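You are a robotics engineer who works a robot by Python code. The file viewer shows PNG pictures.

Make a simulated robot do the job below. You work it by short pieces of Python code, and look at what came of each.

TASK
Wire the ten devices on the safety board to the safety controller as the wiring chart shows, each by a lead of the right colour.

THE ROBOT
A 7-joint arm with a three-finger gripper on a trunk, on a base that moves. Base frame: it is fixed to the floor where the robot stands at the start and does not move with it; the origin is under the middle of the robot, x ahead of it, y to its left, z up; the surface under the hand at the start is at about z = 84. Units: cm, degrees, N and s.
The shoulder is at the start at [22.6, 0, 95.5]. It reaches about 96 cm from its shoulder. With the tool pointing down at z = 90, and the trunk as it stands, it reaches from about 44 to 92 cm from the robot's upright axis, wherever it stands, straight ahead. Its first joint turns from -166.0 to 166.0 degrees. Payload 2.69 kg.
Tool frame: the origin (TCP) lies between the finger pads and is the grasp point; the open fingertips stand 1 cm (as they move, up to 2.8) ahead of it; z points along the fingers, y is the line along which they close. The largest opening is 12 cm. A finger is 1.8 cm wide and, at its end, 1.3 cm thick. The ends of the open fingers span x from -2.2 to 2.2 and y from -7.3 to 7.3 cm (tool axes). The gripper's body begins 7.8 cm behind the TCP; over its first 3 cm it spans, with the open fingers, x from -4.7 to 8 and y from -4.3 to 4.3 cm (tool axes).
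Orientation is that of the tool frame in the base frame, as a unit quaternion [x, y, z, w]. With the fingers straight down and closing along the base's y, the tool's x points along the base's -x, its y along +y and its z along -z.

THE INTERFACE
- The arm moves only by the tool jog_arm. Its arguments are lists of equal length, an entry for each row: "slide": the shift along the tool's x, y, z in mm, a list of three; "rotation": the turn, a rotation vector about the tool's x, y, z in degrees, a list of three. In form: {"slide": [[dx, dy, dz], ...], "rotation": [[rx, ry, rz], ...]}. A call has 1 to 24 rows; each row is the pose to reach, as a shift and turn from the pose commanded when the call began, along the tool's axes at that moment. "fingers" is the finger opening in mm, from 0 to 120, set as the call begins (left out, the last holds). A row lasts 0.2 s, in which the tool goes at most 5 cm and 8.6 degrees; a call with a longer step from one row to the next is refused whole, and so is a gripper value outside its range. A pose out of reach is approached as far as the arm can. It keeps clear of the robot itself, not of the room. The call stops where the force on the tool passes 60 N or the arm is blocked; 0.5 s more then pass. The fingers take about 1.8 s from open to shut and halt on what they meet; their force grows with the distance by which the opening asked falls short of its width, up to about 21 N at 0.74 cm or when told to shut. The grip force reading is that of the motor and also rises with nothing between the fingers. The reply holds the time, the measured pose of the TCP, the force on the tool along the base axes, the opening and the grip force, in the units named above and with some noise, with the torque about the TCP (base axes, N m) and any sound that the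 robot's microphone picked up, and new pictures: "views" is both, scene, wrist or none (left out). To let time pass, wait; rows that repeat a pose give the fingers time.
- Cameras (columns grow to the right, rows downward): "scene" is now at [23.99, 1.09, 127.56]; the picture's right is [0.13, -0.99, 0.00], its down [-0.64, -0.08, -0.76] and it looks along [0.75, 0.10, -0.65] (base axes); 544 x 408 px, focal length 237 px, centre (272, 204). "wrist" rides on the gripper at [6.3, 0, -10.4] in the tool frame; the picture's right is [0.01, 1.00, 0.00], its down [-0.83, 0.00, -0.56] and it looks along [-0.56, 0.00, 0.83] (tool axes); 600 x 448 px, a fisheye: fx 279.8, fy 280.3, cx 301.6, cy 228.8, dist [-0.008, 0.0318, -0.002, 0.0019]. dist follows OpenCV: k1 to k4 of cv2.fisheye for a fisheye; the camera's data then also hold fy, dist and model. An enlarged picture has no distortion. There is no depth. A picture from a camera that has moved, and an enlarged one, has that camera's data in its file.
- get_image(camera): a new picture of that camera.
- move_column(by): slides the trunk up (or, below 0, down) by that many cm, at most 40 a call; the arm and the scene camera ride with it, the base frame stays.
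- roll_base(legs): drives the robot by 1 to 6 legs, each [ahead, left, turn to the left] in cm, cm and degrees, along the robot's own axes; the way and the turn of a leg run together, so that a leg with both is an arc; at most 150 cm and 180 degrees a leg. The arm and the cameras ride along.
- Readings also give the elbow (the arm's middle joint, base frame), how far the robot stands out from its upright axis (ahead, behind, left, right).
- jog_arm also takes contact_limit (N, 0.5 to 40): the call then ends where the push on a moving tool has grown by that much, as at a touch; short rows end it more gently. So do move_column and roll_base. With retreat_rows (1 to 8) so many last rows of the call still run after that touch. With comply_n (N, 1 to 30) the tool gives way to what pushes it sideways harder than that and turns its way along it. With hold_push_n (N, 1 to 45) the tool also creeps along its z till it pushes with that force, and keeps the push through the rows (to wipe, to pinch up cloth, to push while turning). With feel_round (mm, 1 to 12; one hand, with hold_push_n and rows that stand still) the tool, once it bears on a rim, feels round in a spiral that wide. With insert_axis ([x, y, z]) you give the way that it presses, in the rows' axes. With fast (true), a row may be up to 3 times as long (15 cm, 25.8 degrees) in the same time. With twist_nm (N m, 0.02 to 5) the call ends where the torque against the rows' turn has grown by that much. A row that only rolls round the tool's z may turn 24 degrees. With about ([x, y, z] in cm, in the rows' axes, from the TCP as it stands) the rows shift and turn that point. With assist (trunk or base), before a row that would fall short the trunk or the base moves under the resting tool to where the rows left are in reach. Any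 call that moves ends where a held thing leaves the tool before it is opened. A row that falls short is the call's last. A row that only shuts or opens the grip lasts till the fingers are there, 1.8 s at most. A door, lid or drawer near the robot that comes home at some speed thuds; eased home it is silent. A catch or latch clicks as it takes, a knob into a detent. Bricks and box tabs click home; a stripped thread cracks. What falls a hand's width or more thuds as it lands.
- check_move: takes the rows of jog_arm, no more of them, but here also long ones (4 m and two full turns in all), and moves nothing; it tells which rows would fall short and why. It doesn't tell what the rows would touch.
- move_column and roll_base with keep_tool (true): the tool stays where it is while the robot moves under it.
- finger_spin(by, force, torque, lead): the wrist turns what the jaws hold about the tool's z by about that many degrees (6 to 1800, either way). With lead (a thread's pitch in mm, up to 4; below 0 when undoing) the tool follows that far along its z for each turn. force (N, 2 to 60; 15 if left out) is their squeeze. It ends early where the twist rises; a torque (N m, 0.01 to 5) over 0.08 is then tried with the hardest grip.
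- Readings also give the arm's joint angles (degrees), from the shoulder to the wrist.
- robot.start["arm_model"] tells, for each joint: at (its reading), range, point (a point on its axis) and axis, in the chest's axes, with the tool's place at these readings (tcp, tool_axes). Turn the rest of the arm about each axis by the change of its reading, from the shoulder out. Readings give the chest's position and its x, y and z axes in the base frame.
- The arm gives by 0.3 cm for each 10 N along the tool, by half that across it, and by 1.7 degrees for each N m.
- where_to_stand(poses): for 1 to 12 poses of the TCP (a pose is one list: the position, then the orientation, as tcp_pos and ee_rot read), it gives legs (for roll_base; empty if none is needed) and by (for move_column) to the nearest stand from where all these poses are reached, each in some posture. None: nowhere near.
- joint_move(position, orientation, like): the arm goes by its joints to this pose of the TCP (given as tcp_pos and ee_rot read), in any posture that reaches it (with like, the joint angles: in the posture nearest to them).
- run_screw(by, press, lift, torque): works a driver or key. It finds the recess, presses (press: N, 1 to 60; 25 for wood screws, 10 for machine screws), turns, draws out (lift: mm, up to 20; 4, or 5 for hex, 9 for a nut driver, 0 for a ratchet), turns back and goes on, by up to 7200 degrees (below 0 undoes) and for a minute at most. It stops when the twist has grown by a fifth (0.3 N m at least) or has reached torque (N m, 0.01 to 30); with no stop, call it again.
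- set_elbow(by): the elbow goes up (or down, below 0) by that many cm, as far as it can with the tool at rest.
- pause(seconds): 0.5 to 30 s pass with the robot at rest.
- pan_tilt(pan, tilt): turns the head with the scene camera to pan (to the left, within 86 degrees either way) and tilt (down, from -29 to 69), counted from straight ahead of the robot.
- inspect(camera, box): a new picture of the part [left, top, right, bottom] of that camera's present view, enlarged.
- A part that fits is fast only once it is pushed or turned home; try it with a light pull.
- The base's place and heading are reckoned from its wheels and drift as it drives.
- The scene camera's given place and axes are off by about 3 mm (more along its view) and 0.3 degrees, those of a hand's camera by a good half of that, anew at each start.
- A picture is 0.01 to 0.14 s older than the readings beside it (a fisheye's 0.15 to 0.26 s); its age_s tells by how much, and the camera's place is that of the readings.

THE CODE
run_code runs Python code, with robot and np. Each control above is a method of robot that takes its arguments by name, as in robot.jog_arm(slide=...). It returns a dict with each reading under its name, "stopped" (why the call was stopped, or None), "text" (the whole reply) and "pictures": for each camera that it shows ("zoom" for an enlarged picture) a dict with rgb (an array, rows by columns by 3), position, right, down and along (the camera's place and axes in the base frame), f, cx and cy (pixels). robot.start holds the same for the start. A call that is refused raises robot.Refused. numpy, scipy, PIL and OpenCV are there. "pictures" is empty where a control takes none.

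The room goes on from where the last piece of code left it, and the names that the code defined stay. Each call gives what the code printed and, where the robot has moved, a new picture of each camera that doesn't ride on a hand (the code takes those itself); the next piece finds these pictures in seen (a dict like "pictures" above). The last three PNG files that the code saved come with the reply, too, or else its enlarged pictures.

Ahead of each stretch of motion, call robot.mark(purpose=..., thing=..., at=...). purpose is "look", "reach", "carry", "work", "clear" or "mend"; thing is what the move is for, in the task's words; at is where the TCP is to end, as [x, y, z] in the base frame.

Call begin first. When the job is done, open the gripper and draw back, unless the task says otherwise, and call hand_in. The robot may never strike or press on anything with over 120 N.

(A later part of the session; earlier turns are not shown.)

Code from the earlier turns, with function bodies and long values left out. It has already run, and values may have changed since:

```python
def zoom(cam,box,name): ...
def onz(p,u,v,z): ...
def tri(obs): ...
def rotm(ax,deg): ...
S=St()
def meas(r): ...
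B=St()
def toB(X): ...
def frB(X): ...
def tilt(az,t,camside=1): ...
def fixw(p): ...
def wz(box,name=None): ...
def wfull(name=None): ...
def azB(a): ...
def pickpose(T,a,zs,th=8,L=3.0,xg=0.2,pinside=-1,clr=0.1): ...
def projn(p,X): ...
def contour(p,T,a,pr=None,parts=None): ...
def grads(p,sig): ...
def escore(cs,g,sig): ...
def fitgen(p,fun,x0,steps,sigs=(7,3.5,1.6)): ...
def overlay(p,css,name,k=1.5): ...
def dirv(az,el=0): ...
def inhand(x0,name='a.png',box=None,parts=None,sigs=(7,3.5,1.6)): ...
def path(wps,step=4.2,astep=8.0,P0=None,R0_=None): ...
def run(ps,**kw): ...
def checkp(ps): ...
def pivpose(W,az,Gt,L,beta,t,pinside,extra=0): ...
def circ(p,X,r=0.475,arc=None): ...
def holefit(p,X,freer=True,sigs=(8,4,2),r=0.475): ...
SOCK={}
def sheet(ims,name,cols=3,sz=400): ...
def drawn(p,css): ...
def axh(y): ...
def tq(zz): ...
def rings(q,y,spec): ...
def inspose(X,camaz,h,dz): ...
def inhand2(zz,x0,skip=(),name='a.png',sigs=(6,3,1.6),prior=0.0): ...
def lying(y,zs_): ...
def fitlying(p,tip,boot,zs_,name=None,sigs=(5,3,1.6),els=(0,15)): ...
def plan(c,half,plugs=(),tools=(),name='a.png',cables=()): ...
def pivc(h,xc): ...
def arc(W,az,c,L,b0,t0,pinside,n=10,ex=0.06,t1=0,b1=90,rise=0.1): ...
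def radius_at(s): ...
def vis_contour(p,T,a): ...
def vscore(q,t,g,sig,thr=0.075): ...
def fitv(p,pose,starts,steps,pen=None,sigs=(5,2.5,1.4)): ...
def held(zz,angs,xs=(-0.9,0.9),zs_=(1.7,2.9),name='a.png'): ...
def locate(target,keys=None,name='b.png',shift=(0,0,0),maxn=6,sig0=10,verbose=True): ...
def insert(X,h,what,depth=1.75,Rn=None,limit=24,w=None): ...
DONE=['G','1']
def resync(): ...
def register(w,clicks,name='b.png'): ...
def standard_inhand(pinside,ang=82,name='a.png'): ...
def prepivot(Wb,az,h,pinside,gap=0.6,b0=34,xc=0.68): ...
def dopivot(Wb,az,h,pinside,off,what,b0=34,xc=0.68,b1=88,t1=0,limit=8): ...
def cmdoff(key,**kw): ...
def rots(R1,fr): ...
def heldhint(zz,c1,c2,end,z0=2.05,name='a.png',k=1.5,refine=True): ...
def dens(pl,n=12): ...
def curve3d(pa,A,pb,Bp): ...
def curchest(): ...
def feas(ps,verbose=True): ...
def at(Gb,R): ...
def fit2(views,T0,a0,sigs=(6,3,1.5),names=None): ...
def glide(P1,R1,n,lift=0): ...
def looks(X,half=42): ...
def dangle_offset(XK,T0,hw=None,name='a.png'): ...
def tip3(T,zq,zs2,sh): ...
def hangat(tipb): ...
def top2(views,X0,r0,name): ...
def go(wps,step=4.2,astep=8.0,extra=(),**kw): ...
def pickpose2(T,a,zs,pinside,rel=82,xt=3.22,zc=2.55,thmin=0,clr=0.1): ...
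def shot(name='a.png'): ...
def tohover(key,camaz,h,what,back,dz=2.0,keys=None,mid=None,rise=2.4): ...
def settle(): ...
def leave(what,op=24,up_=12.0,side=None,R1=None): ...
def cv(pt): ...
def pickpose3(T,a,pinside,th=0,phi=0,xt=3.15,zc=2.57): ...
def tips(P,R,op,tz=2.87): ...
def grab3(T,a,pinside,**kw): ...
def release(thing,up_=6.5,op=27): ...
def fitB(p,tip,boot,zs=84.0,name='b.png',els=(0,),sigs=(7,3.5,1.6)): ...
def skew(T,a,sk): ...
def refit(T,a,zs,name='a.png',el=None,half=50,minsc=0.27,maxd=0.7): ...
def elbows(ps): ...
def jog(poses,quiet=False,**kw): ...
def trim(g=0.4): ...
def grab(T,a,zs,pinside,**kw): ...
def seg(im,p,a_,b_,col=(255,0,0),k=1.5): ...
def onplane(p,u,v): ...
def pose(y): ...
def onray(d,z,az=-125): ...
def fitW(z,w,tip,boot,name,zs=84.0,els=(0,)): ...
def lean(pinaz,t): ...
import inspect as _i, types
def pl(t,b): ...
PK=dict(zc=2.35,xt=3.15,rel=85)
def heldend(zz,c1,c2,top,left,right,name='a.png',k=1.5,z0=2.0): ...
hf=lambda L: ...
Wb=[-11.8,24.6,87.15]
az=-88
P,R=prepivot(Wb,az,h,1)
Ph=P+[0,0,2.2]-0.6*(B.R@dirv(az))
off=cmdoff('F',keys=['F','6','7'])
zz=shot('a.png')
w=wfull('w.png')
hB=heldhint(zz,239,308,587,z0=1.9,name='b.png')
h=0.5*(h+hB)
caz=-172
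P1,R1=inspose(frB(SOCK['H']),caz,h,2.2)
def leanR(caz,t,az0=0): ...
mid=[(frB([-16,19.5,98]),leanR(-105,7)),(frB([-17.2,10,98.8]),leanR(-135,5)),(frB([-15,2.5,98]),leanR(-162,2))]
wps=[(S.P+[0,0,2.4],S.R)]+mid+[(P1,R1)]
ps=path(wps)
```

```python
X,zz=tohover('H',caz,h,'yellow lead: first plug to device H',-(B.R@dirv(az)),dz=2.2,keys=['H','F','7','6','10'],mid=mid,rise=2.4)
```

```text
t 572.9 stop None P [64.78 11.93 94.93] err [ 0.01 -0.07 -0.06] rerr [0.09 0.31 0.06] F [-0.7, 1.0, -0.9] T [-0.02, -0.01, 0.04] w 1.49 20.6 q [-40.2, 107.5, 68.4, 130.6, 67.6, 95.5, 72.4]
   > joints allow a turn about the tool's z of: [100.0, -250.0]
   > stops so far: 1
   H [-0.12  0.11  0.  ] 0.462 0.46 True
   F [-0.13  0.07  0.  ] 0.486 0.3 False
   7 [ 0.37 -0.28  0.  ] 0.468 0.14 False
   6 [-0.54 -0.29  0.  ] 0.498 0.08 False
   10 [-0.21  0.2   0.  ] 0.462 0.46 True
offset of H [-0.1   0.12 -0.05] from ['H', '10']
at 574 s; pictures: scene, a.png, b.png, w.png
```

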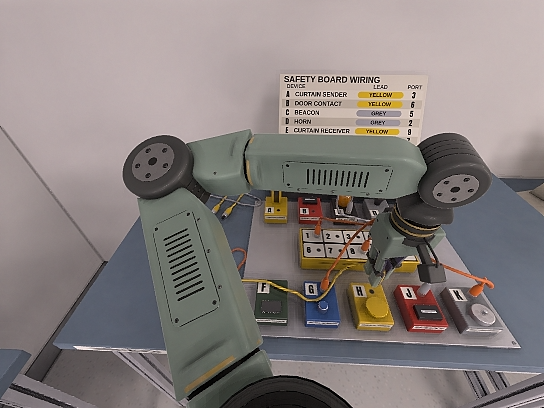

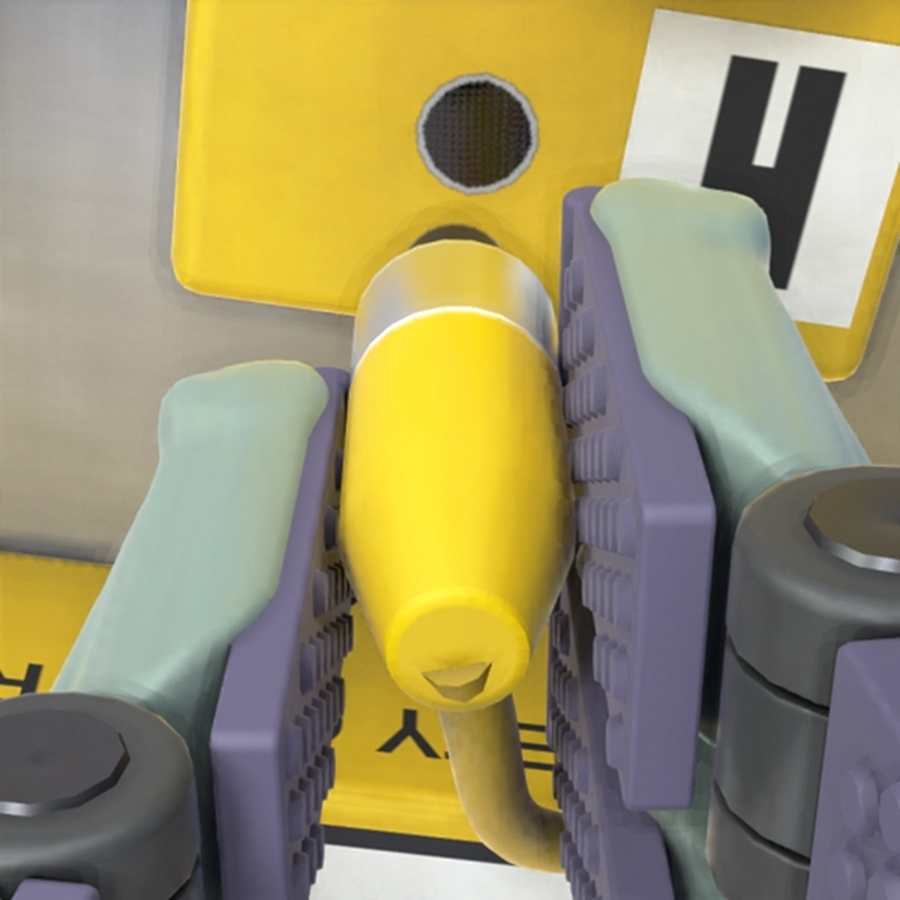

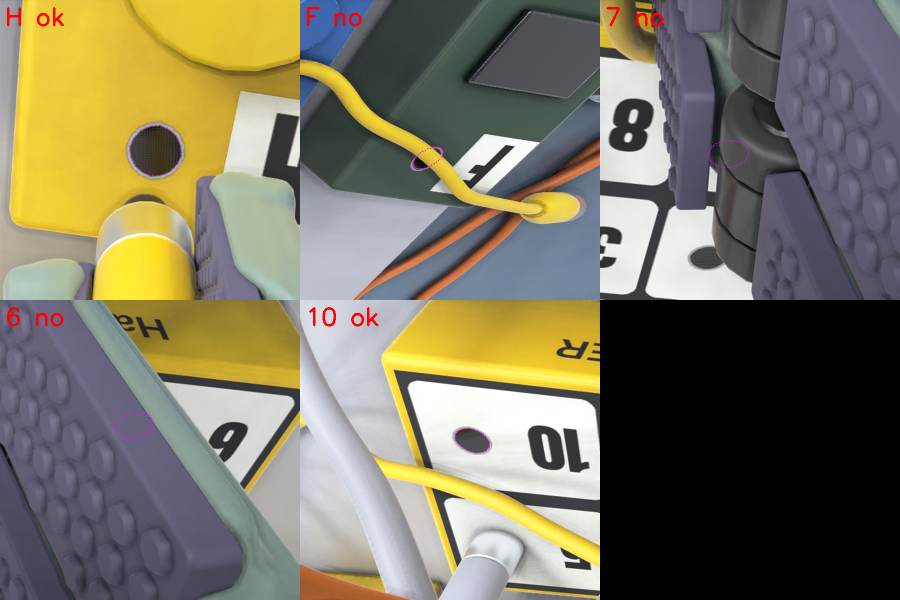

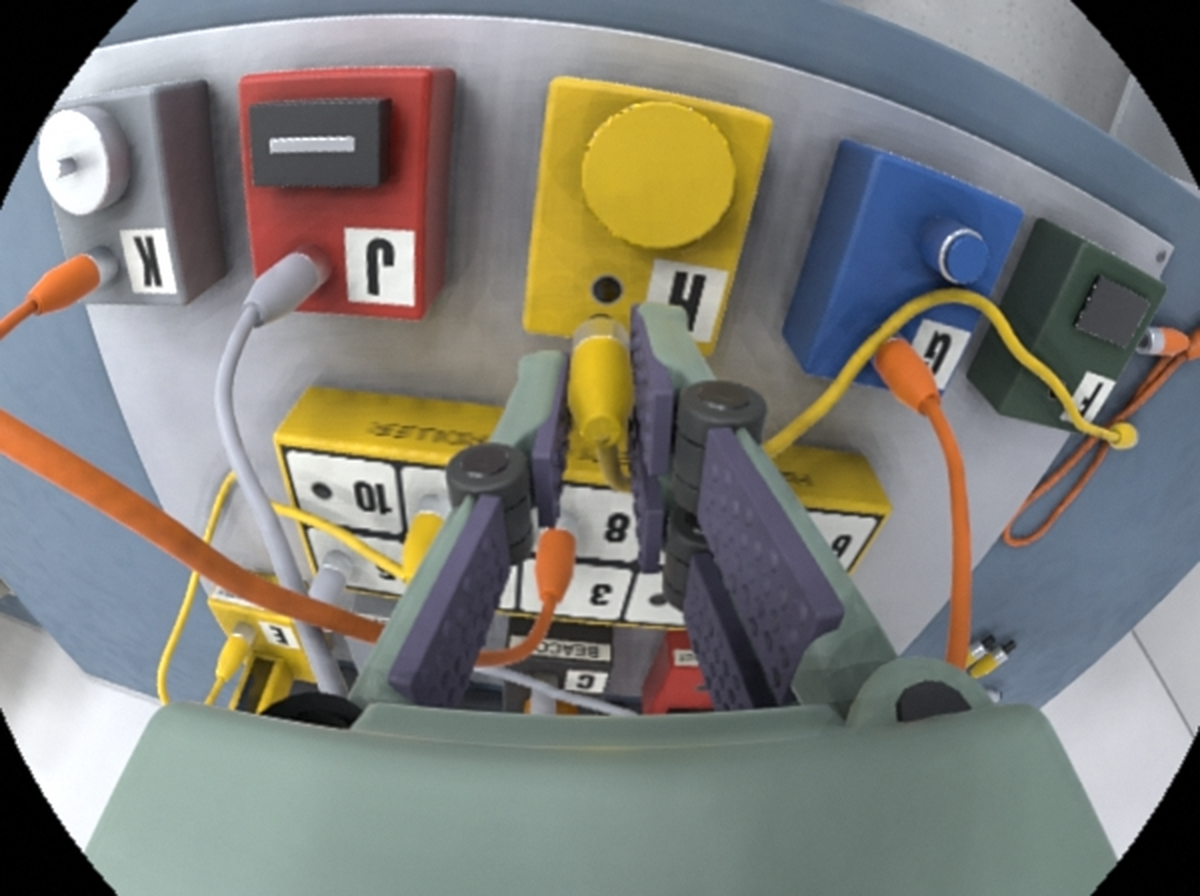

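```python
hA=heldend(zz,240,308,589,385,530,'c.png',z0=1.8)
hB=heldhint(zz,240,308,592,z0=1.8,name=None)
h=0.5*(hA+hB);X=frB(SOCK['H']+[-0.12,0.11,0])
r,snap=insert(X,h,'yellow lead: plug into device H',Rn=inspose(X,caz,h,0)[1],depth=2.0,limit=28)
settle();zz=shot('a.png');w=wfull('w.png')
```

```text
end fit G3 [0.72 0.02 1.63] angle 4.538764963731938 tip [0.96 0.02 4.62] res [-0.2   0.27 -0.08  0.14 -0.14 -0.66]
hint fit [0.66 0.02 1.77 5.33 0.  ] [-0.59  0.8  -0.22 -0.21]
held: tip [ 0.96 -0.01  4.68] angle [ 5.44 -0.33] G3 [0.67 0.01 1.7 ]
hole minus tip [-0.19  0.14 -2.31]
t 576.4 stop None P [64.52 12.2  91.41] err [-0.09  0.05  0.73] rerr [-0.3  -0.04  0.27] F [-0.1, 2.2, 16.6] T [0.03, 0.06, 0.01] w 1.49 20.3 q [-40.3, 105.3, 73.2, 133.7, 72.2, 92.6, 70.9]
   > joints allow a turn about the tool's z of: [100.0, -250.0]
   > heard: snap
   > stops so far: 1
depth 1.27 SNAP
at 577 s; pictures: scene, c.png, a.png, w.png
```

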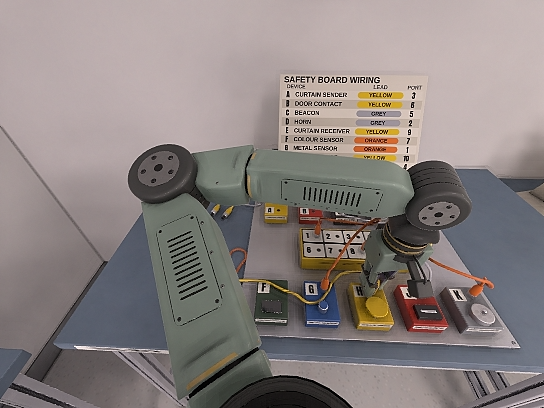

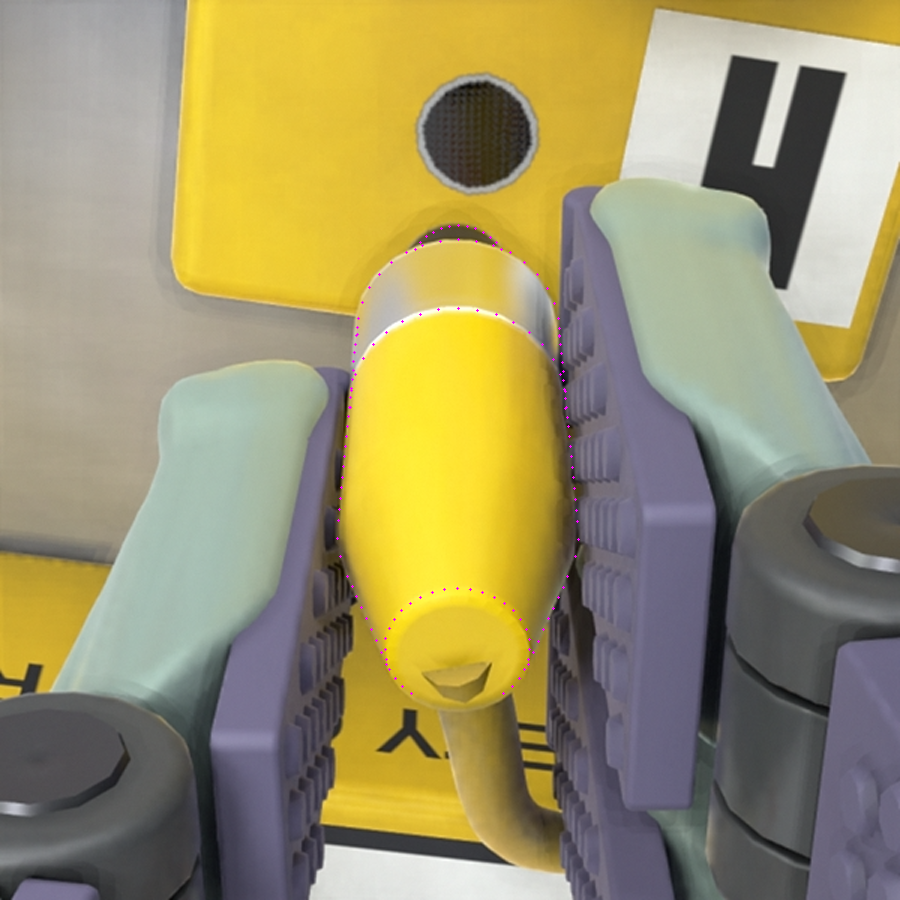

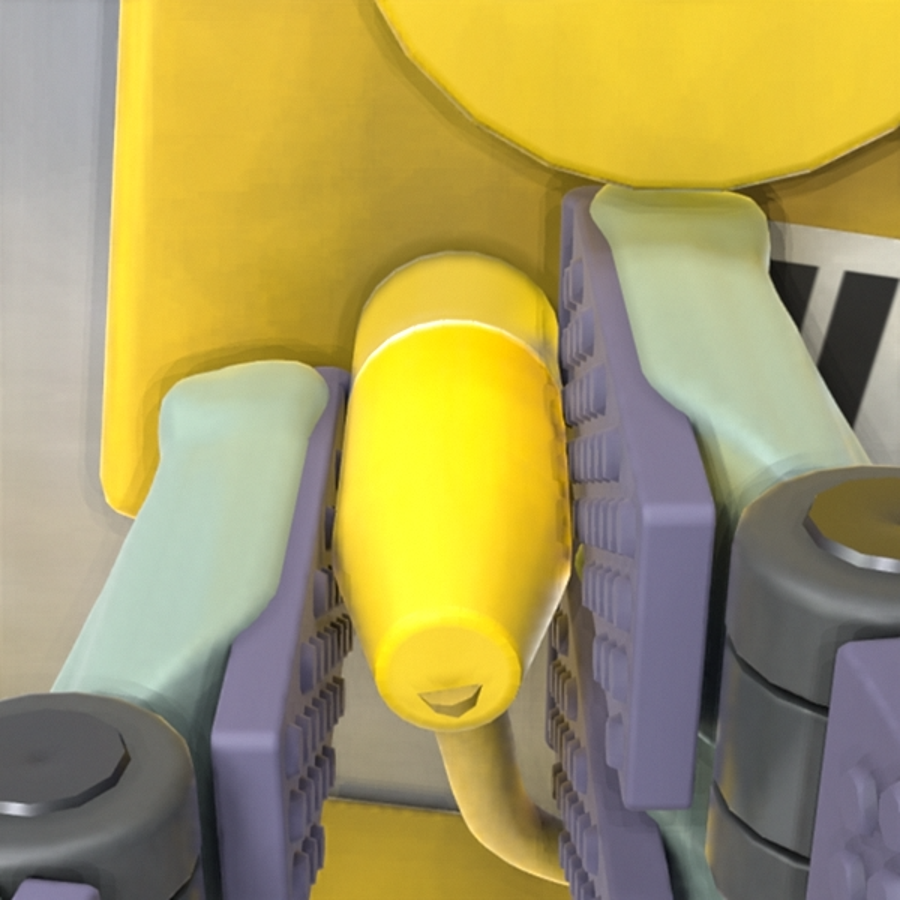

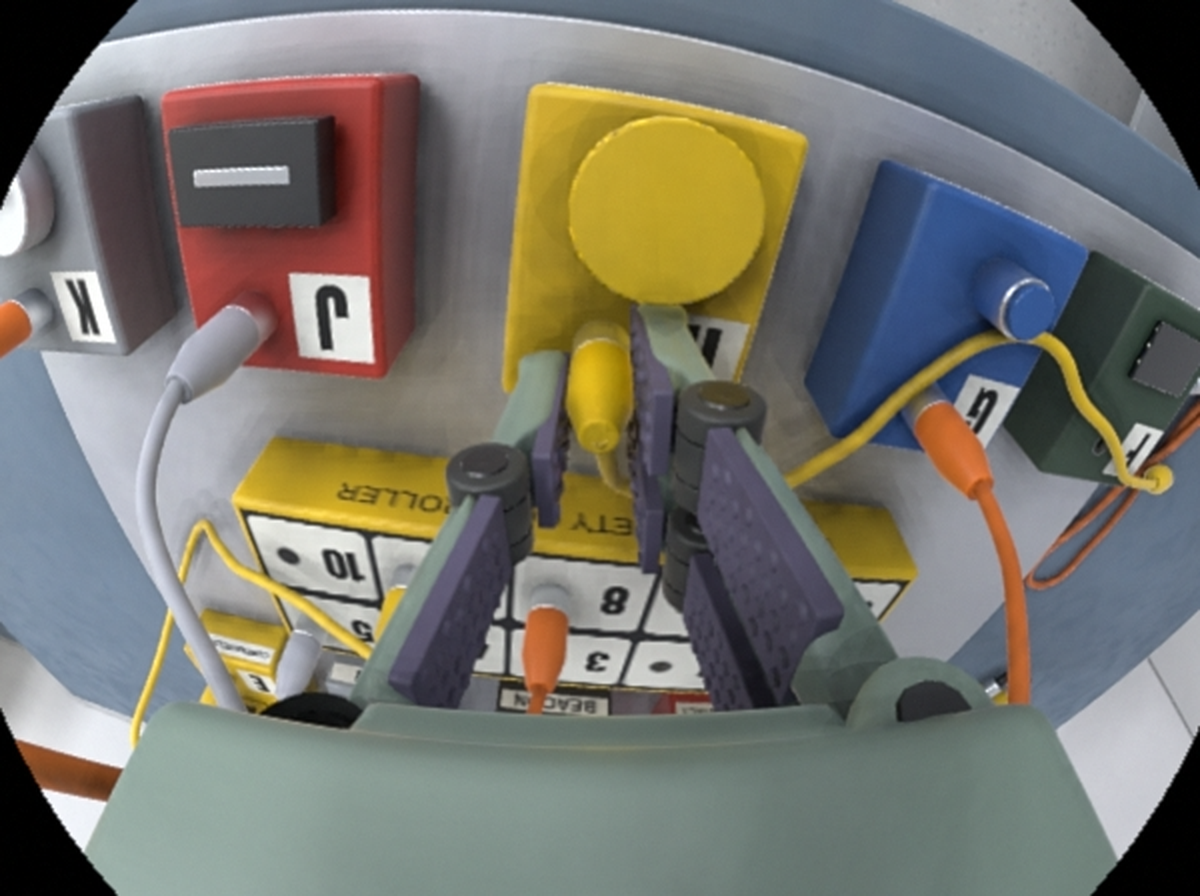

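```python
DONE.append('H')
release('yellow lead at device H',8,21.5)
P0=S.P.copy()
r=jog(path([(P0+[0,0,3.5],S.R),(frB([-14.5,1.5,99.5]),leanR(-165,2))],step=3.0),contact_limit=5)
settle();w=wfull('w.png');zb=wz([490,140,600,280],'b.png')
```

```text
t 581.8 stop None P [61.92 13.43 99.61] err [ 0.03 -0.01  0.11] rerr [-0.08 -0.24  0.05] F [0.8, -0.4, 0.8] T [-0.03, -0.01, -0.01] w 2.12 0.2 q [-42.2, 110.0, 61.8, 127.6, 55.0, 98.0, 66.6]
   > joints allow a turn about the tool's z of: [110.0, -240.0]
   > stops so far: 1
at 582 s; pictures: scene, w.png, b.png
```

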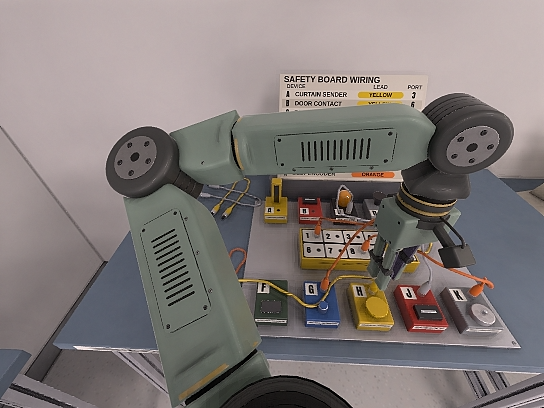

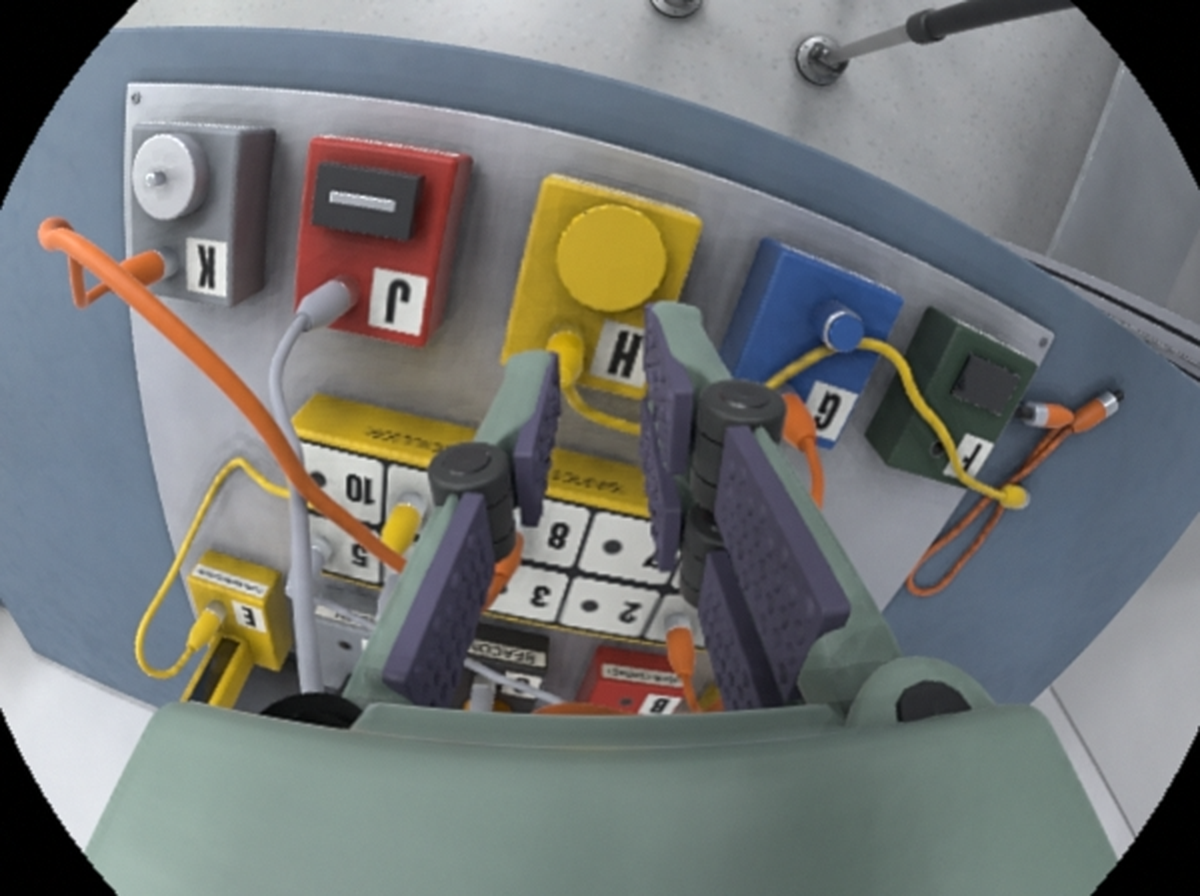

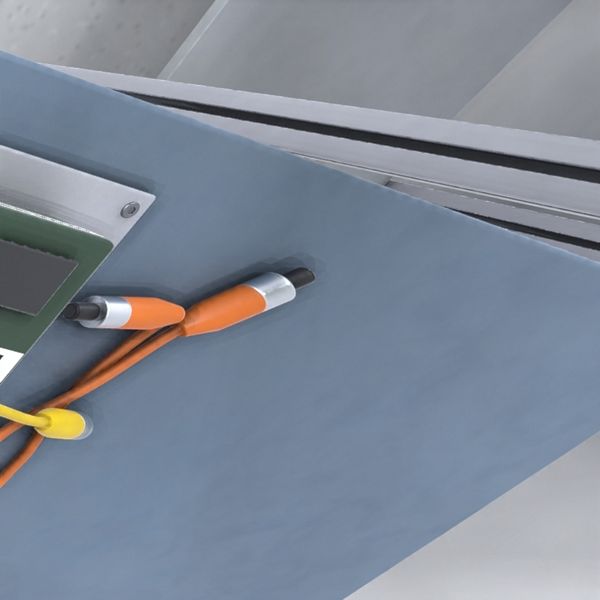

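```python
trim()
print('boot',toB(onz(zb,42,420,86.5)),'front',toB(onz(zb,85,428,84.9)))
P1=frB([-8.5,30.5,94]);R1=tilt(-105,0,1)
wps=[(frB([-16.8,10,99.5]),leanR(-145,5)),(frB([-14.5,21,98]),leanR(-120,5)),(P1,R1)]
print(elbows(path(wps)))
robot.mark(purpose='reach',thing='yellow lead for H-10: second plug',at=P1.tolist())
r=go(wps)
settle();w=wfull('w.png');za=wz([240,110,360,230],'a.png');sz=zoom('scene',[175,235,275,310],'b.png')
```

```text
boot [-10.01  29.37  86.5 ] front [-9.46 33.94 84.9 ]
[-33.52  54.61 107.46]
t 584.9 stop None P [73.25 40.95 93.98] err [ 0.25  0.06 -0.02] rerr [-0.09  0.35 -0.07] F [-0.2, -0.4, -0.8] T [0.01, -0.01, 0.0] w 2.12 0.1 q [-92.8, 103.1, 68.9, 129.6, 66.1, 97.3, 59.1]
   > joints allow a turn about the tool's z of: [120.0, -50.0]
   > stops so far: 1
at 585 s; pictures: scene, w.png, a.png, b.png
```

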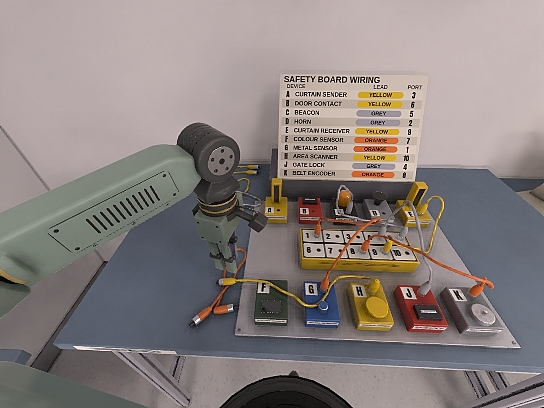

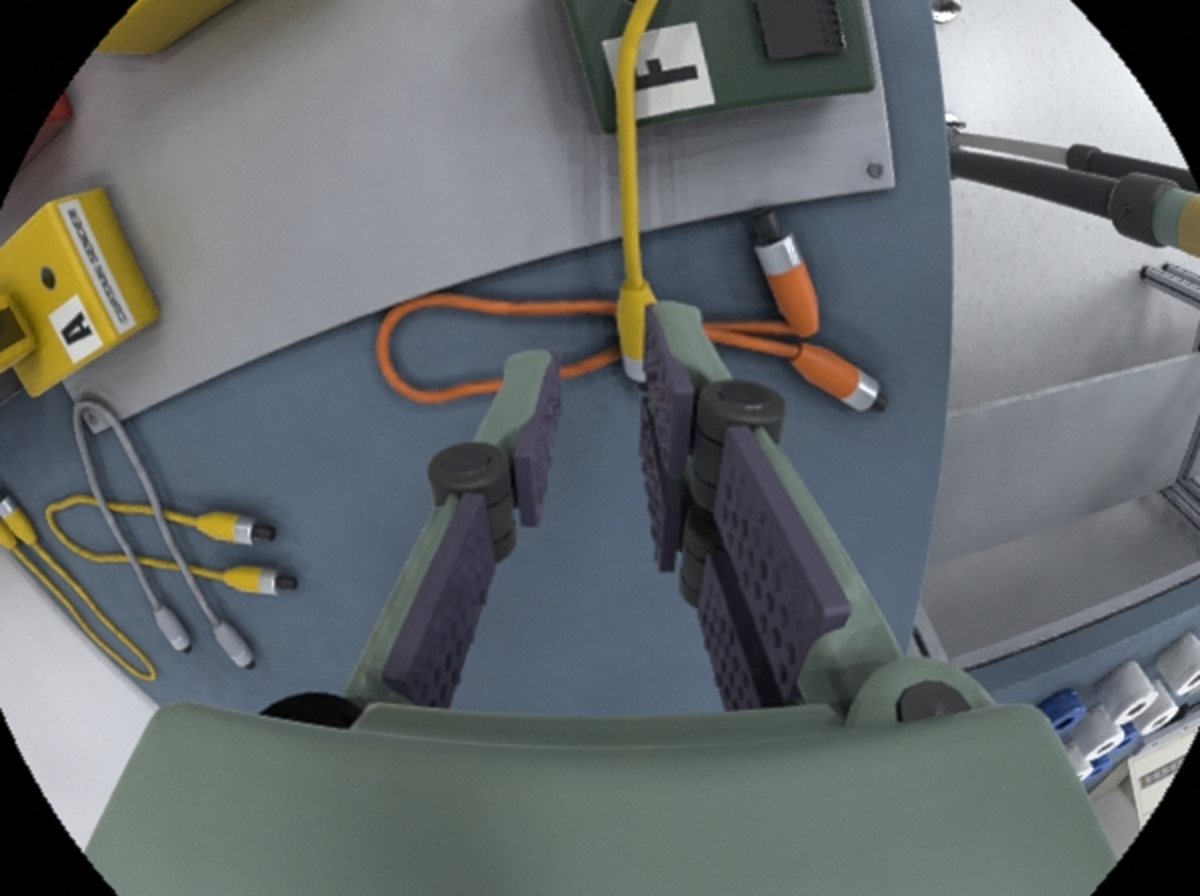

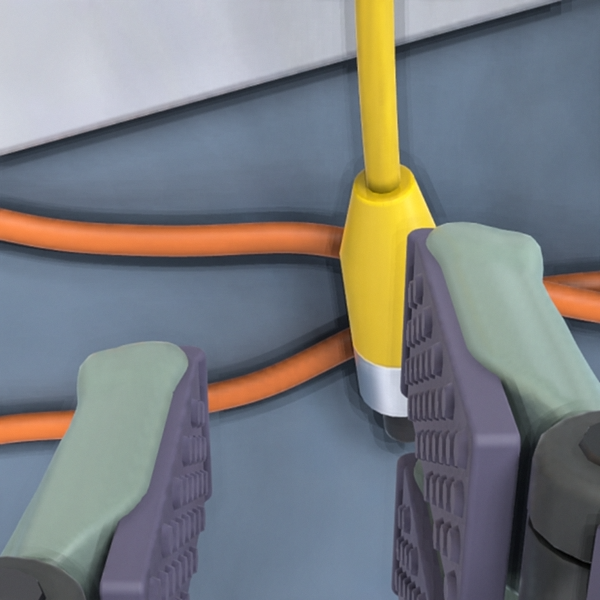

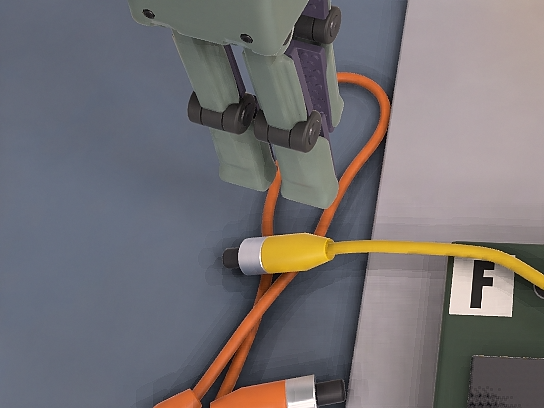

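```python
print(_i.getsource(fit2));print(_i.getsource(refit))
Xb,e_=tri([(za,382,184),(sz,331,250)]);print(toB(Xb),e_)
Xt=onz(sz,224,258,84.45);print(toB(Xt),np.linalg.norm(Xt-Xb))
a0=(Xt-Xb)/np.linalg.norm(Xt-Xb)
sz2=zoom('scene',[208,266,250,298],'b.png')
res=fit2([za,sz2],Xb+5.1*a0,a0,names=['a.png','b.png'])
print(res)
```

```text
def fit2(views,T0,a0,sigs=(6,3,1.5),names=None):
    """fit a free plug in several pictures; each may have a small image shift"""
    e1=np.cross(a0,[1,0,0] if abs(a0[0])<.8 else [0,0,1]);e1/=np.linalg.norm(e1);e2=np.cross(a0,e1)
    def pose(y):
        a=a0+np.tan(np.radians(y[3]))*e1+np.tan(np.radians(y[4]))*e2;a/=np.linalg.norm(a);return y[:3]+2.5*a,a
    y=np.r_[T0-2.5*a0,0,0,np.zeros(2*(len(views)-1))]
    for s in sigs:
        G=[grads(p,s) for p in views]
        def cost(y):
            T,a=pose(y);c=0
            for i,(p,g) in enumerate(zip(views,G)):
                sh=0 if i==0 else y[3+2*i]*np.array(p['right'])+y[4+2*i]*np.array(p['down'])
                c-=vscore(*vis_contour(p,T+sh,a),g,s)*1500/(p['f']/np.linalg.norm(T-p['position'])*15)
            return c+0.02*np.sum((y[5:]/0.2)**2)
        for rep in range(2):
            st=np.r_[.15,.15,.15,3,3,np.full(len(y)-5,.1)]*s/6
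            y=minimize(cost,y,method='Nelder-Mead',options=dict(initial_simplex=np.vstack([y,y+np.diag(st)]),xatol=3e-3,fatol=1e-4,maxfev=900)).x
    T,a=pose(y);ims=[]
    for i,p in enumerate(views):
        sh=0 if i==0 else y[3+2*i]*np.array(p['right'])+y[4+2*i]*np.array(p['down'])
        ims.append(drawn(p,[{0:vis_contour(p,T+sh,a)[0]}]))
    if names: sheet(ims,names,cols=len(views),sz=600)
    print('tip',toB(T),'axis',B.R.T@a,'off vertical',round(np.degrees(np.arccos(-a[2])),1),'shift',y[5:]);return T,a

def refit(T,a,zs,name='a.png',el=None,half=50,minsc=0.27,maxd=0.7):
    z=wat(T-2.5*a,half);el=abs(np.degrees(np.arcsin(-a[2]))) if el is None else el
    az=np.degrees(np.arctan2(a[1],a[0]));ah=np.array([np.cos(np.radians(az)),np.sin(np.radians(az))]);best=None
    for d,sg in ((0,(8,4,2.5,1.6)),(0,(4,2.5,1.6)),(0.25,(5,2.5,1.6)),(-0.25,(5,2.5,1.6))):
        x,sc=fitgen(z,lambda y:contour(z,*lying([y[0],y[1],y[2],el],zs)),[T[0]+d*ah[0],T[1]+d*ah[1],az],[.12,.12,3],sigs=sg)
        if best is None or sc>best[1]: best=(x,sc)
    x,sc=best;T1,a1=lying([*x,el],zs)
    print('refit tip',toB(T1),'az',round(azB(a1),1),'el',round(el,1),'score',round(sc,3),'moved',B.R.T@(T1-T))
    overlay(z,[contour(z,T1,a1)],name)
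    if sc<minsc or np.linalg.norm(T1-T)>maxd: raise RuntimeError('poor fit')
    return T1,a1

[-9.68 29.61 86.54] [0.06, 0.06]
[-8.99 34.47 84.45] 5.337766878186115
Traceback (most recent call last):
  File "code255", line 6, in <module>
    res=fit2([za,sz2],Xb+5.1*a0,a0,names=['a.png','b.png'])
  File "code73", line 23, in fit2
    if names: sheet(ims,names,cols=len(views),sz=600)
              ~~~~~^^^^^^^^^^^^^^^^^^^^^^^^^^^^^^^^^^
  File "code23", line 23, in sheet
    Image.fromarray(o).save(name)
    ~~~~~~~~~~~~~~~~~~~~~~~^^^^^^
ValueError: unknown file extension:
at 585 s; pictures: b.png
```

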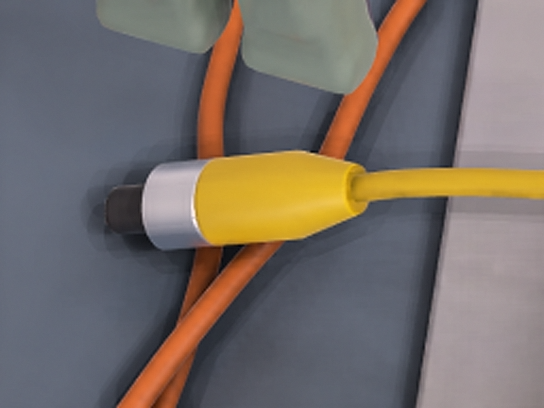

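```python
Ty,ay=fit2([za,sz2],Xb+5.1*a0,a0,names='a.png')
print(azB(ay),np.degrees(np.arcsin(-ay[2])))
for nm,pts,z_ in (('right strand',[(200,240),(330,240),(560,300)],84.35),('left strand',[(215,395),(345,345)],84.25)):
    print(nm,[toB(onz(za,*q,z_)).round(2).tolist() for q in pts])
P,R=pickpose2(Ty,ay,84.0,-1,**PK);tips(P,R,2.1)
```

```text
tip [-9.15 34.35 84.58] axis [ 0.1   0.92 -0.37] off vertical 68.1 shift [ 0.08 -0.03]
83.52982398084724 21.895275299780455
right strand [[-6.64, 30.44, 84.35], [-8.63, 30.97, 84.35], [-12.01, 32.89, 84.35]]
left strand [[-6.06, 33.1, 84.25], [-8.43, 32.79, 84.25]]
pick: tilt 0 finger clearance 1.13 tip in tool [-3.15  0.    3.34]
single [[-8.66, 32.03, 85.06], [-8.36, 32.0, 85.06], [-7.07, 31.85, 85.06], [-8.86, 30.24, 85.06], [-8.57, 30.21, 85.06], [-7.27, 30.06, 85.06]]
pair [[-10.0, 33.49, 85.06], [-10.3, 33.53, 85.06], [-11.59, 33.67, 85.06], [-10.5, 29.12, 85.06], [-10.8, 29.16, 85.06], [-12.09, 29.3, 85.06]]
at 585 s; pictures: a.png
```

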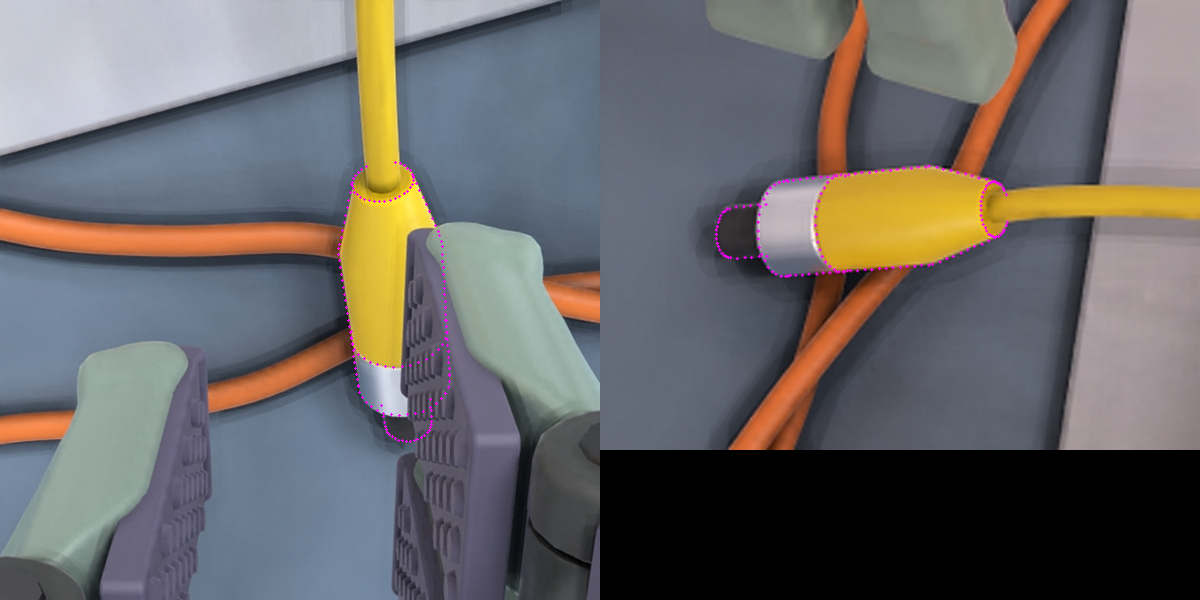

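```python
PK2=dict(zc=2.35,xt=3.0,rel=85)
P,R=pickpose2(Ty,ay,84.0,-1,**PK2)
eoff=w['P']-meas(S.last)[0];print('picture pose less reading',eoff)
robot.mark(purpose='reach',thing='yellow lead for H-10: second plug',at=P.tolist())
r=go([(P+[0,0,2.4],R)],extra=[(P,R)],step=3)
settle()
Ty,ay=refit(Ty,ay,84.0,el=22,maxd=0.6)
h=grab(Ty,ay,84.0,-1,**PK2);print(h)
settle();h2,zz=standard_inhand(-1,68,'b.png');print(pivc(h2,-0.68))
```

```text
pick: tilt 0 finger clearance 1.07 tip in tool [-3.    0.    3.28]
picture pose less reading [-0.02  0.06  0.2 ]
t 586.2 stop None P [72.2  41.97 90.26] err [ 0.02  0.05 -0.01] rerr [-0.14  0.18  0.24] F [0.7, 0.2, -0.2] T [0.01, -0.03, 0.01] w 2.12 0.1 q [-95.9, 101.4, 73.7, 133.6, 70.3, 93.7, 51.2]
   > joints allow a turn about the tool's z of: [120.0, -70.0]
   > stops so far: 1
refit tip [-9.13 34.37 84.37] az 83.4 el 22 score 0.341 moved [ 0.03  0.02 -0.21]
pick: tilt 0 finger clearance 0.86 tip in tool [-3.    0.    3.29]
grip 1.5 5.8 z err 0.13178561423573854
[ -3.     0.     3.29 -68.     0.  ]
held: tip [-2.99  0.    3.32] angle [-67.73   0.1 ] G3 [-0.22 -0.    2.19] score 0.827
(array([-0.68,  0.  ,  2.38]), np.float64(2.497980817105623))
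at 589 s; pictures: scene, a.png, b.png
```

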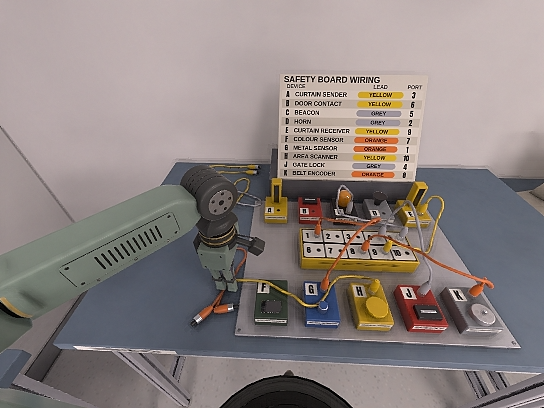

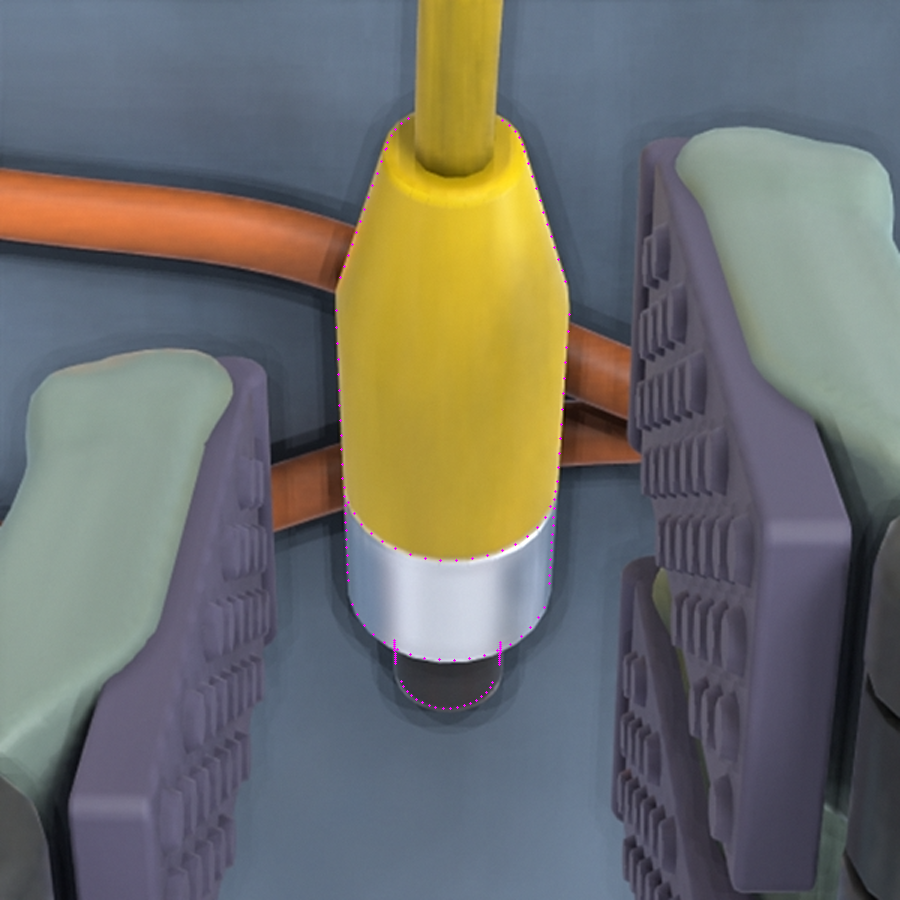

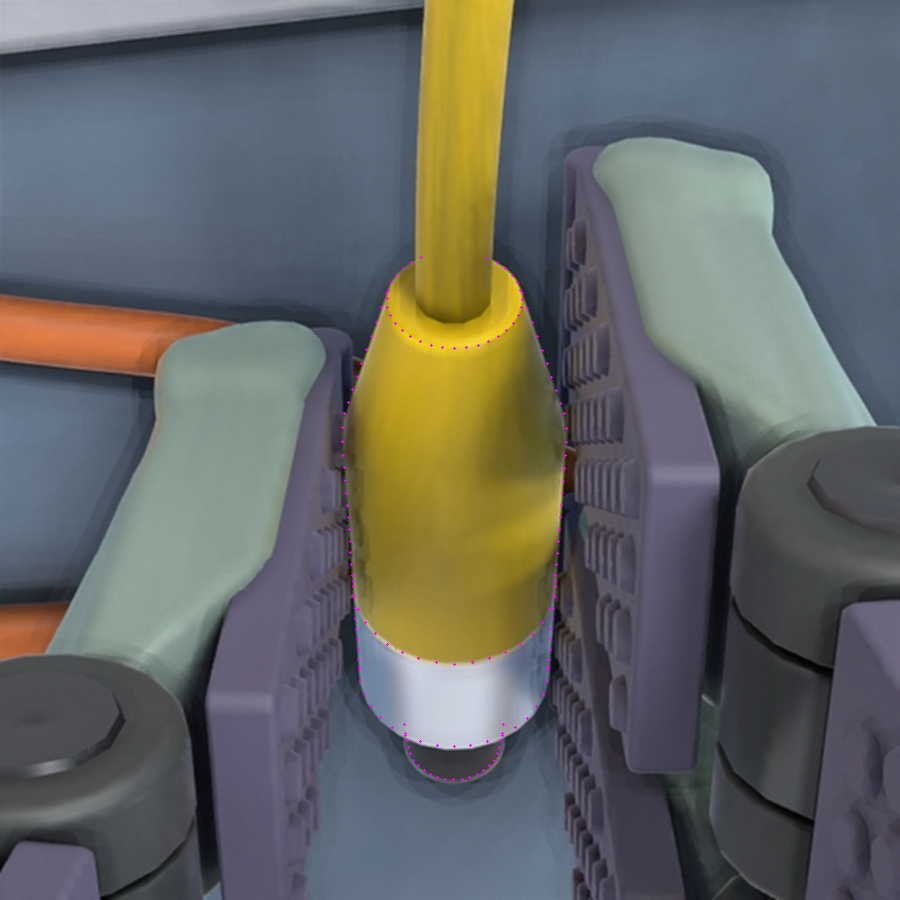

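```python
h=h2.copy()
Wb=[-4.63,13.4,87.87];az=8
P,R=prepivot(Wb,az,h,-1);print(toB(P))
Ph=P+[0,0,2.0]-0.2*(B.R@dirv(az))
wps=[(S.P+[0,0,3.5],S.R),(frB([-7.6,22,94]),tilt(-140,0,1)),(Ph,R)]
print(elbows(path(wps)))
robot.mark(purpose='carry',thing='yellow lead for H-10: second plug, to the controller\'s front wall to stand it upright',at=Ph.tolist())
r=go(wps,extra=[(P,R)],step=3.5)
settle()
h2,zz=standard_inhand(-1,68,'a.png')
off=cmdoff('6',keys=['6','7','F','2'])
w=wfull('w.png')
```

```text
[-7.68 12.97 91.4 ]
[-16.72  46.27 108.85]
t 592.2 stop None P [70.4  23.21 93.28] err [-0.06 -0.3  -0.12] rerr [-0.24 -0.13  0.07] F [0.2, -0.2, 0.1] T [0.0, 0.01, 0.01] w 1.5 6.1 q [-60.6, 102.0, 72.7, 124.2, 58.7, 98.7, 98.4]
   > joints allow a turn about the tool's z of: [80.0, -280.0]
   > stops so far: 1
held: tip [-3.06  0.01  3.35] angle [-68.79   0.3 ] G3 [-0.26 -0.    2.27] score 0.776
   6 [0.46 0.15 0.  ] 0.365 0.27 False
   7 [-0.11  0.04  0.  ] 0.462 0.42 True
   F [-0.07 -0.03  0.  ] 0.461 0.49 True
   2 [-0.14  0.04  0.  ] 0.459 0.44 True
offset of 6 [-0.08  0.01 -0.05] from ['7', 'F', '2']
commanded offset [-0.26  0.33 -0.07]
at 593 s; pictures: scene, a.png, b.png, w.png
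```

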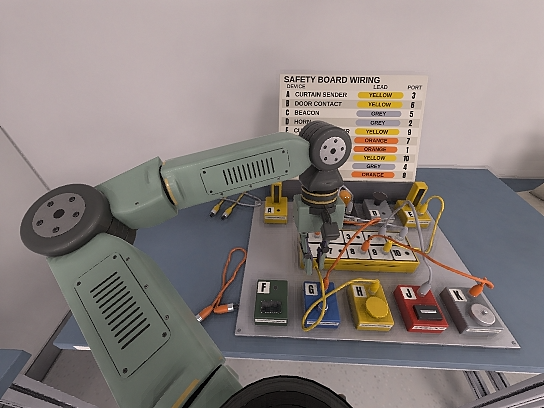

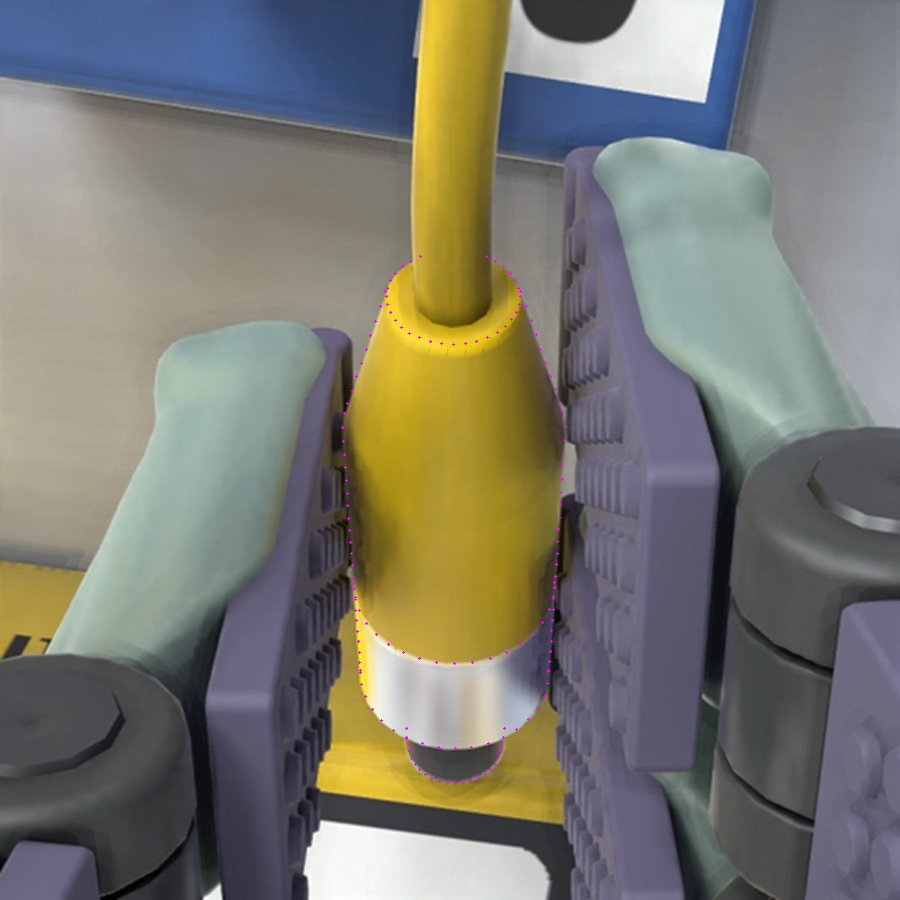

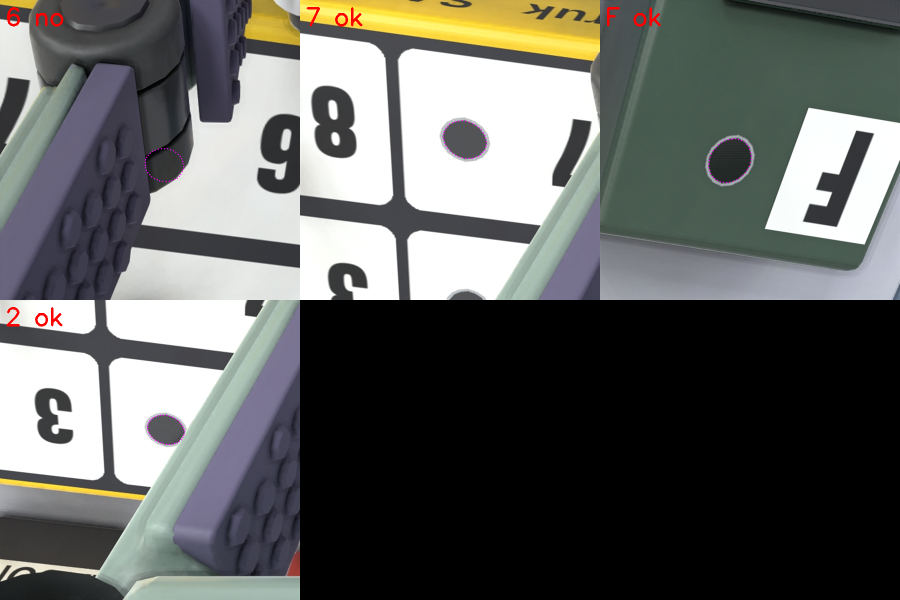

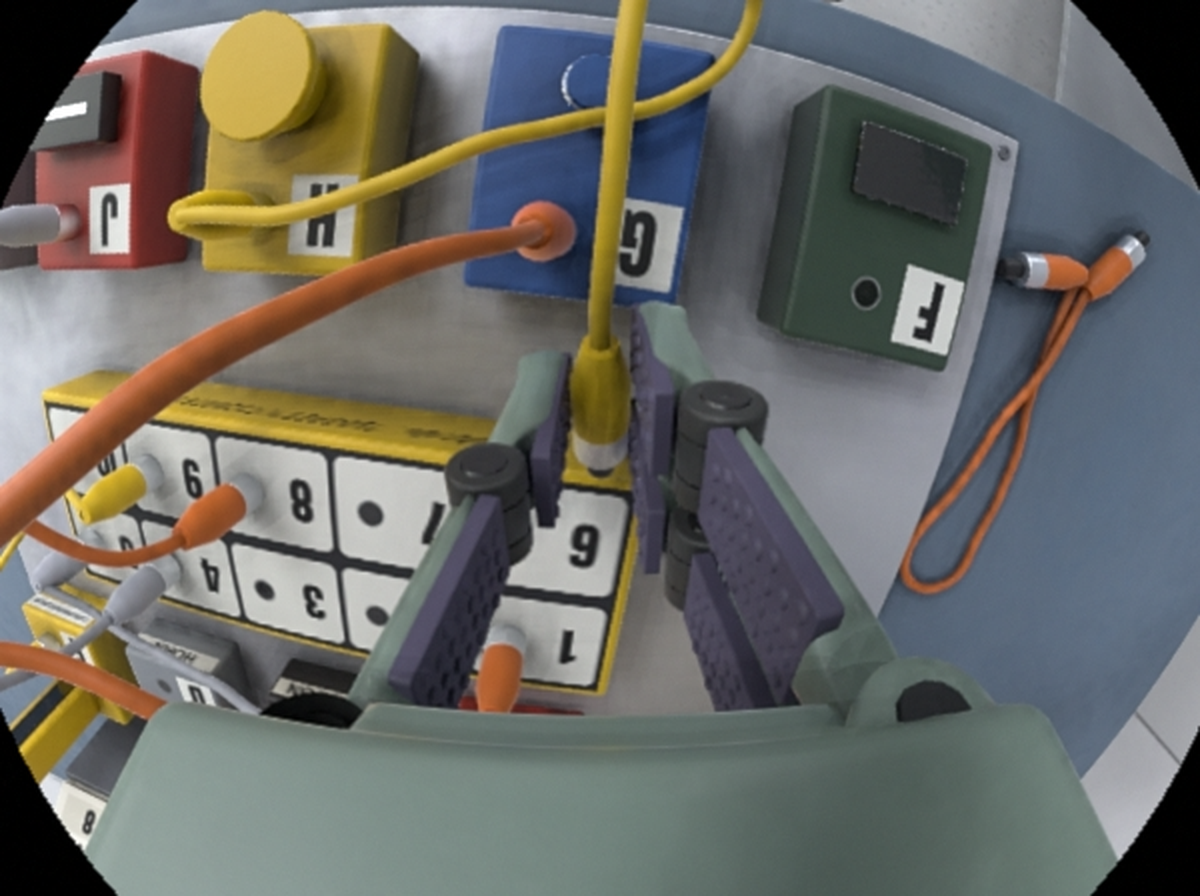

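```python
r=dopivot(Wb,az,h,-1,off,'yellow lead for H-10, second plug',b1=87)
settle();zz=shot('a.png');w=wfull('w.png');sz=zoom('scene',[285,190,505,350],'b.png')
```

```text
t 595.9 stop None P [72.47 23.79 92.57] err [ 0.08  0.   -0.18] rerr [ 0.11 -0.12  0.17] F [-2.3, -0.4, -0.1] T [0.04, 0.03, 0.01] w 1.47 6.2 q [-63.3, 103.9, 71.7, 129.2, 67.7, 94.9, 97.5]
   > joints allow a turn about the tool's z of: [80.0, -100.0]
   > stops so far: 1
at 596 s; pictures: scene, a.png, w.png, b.png
```

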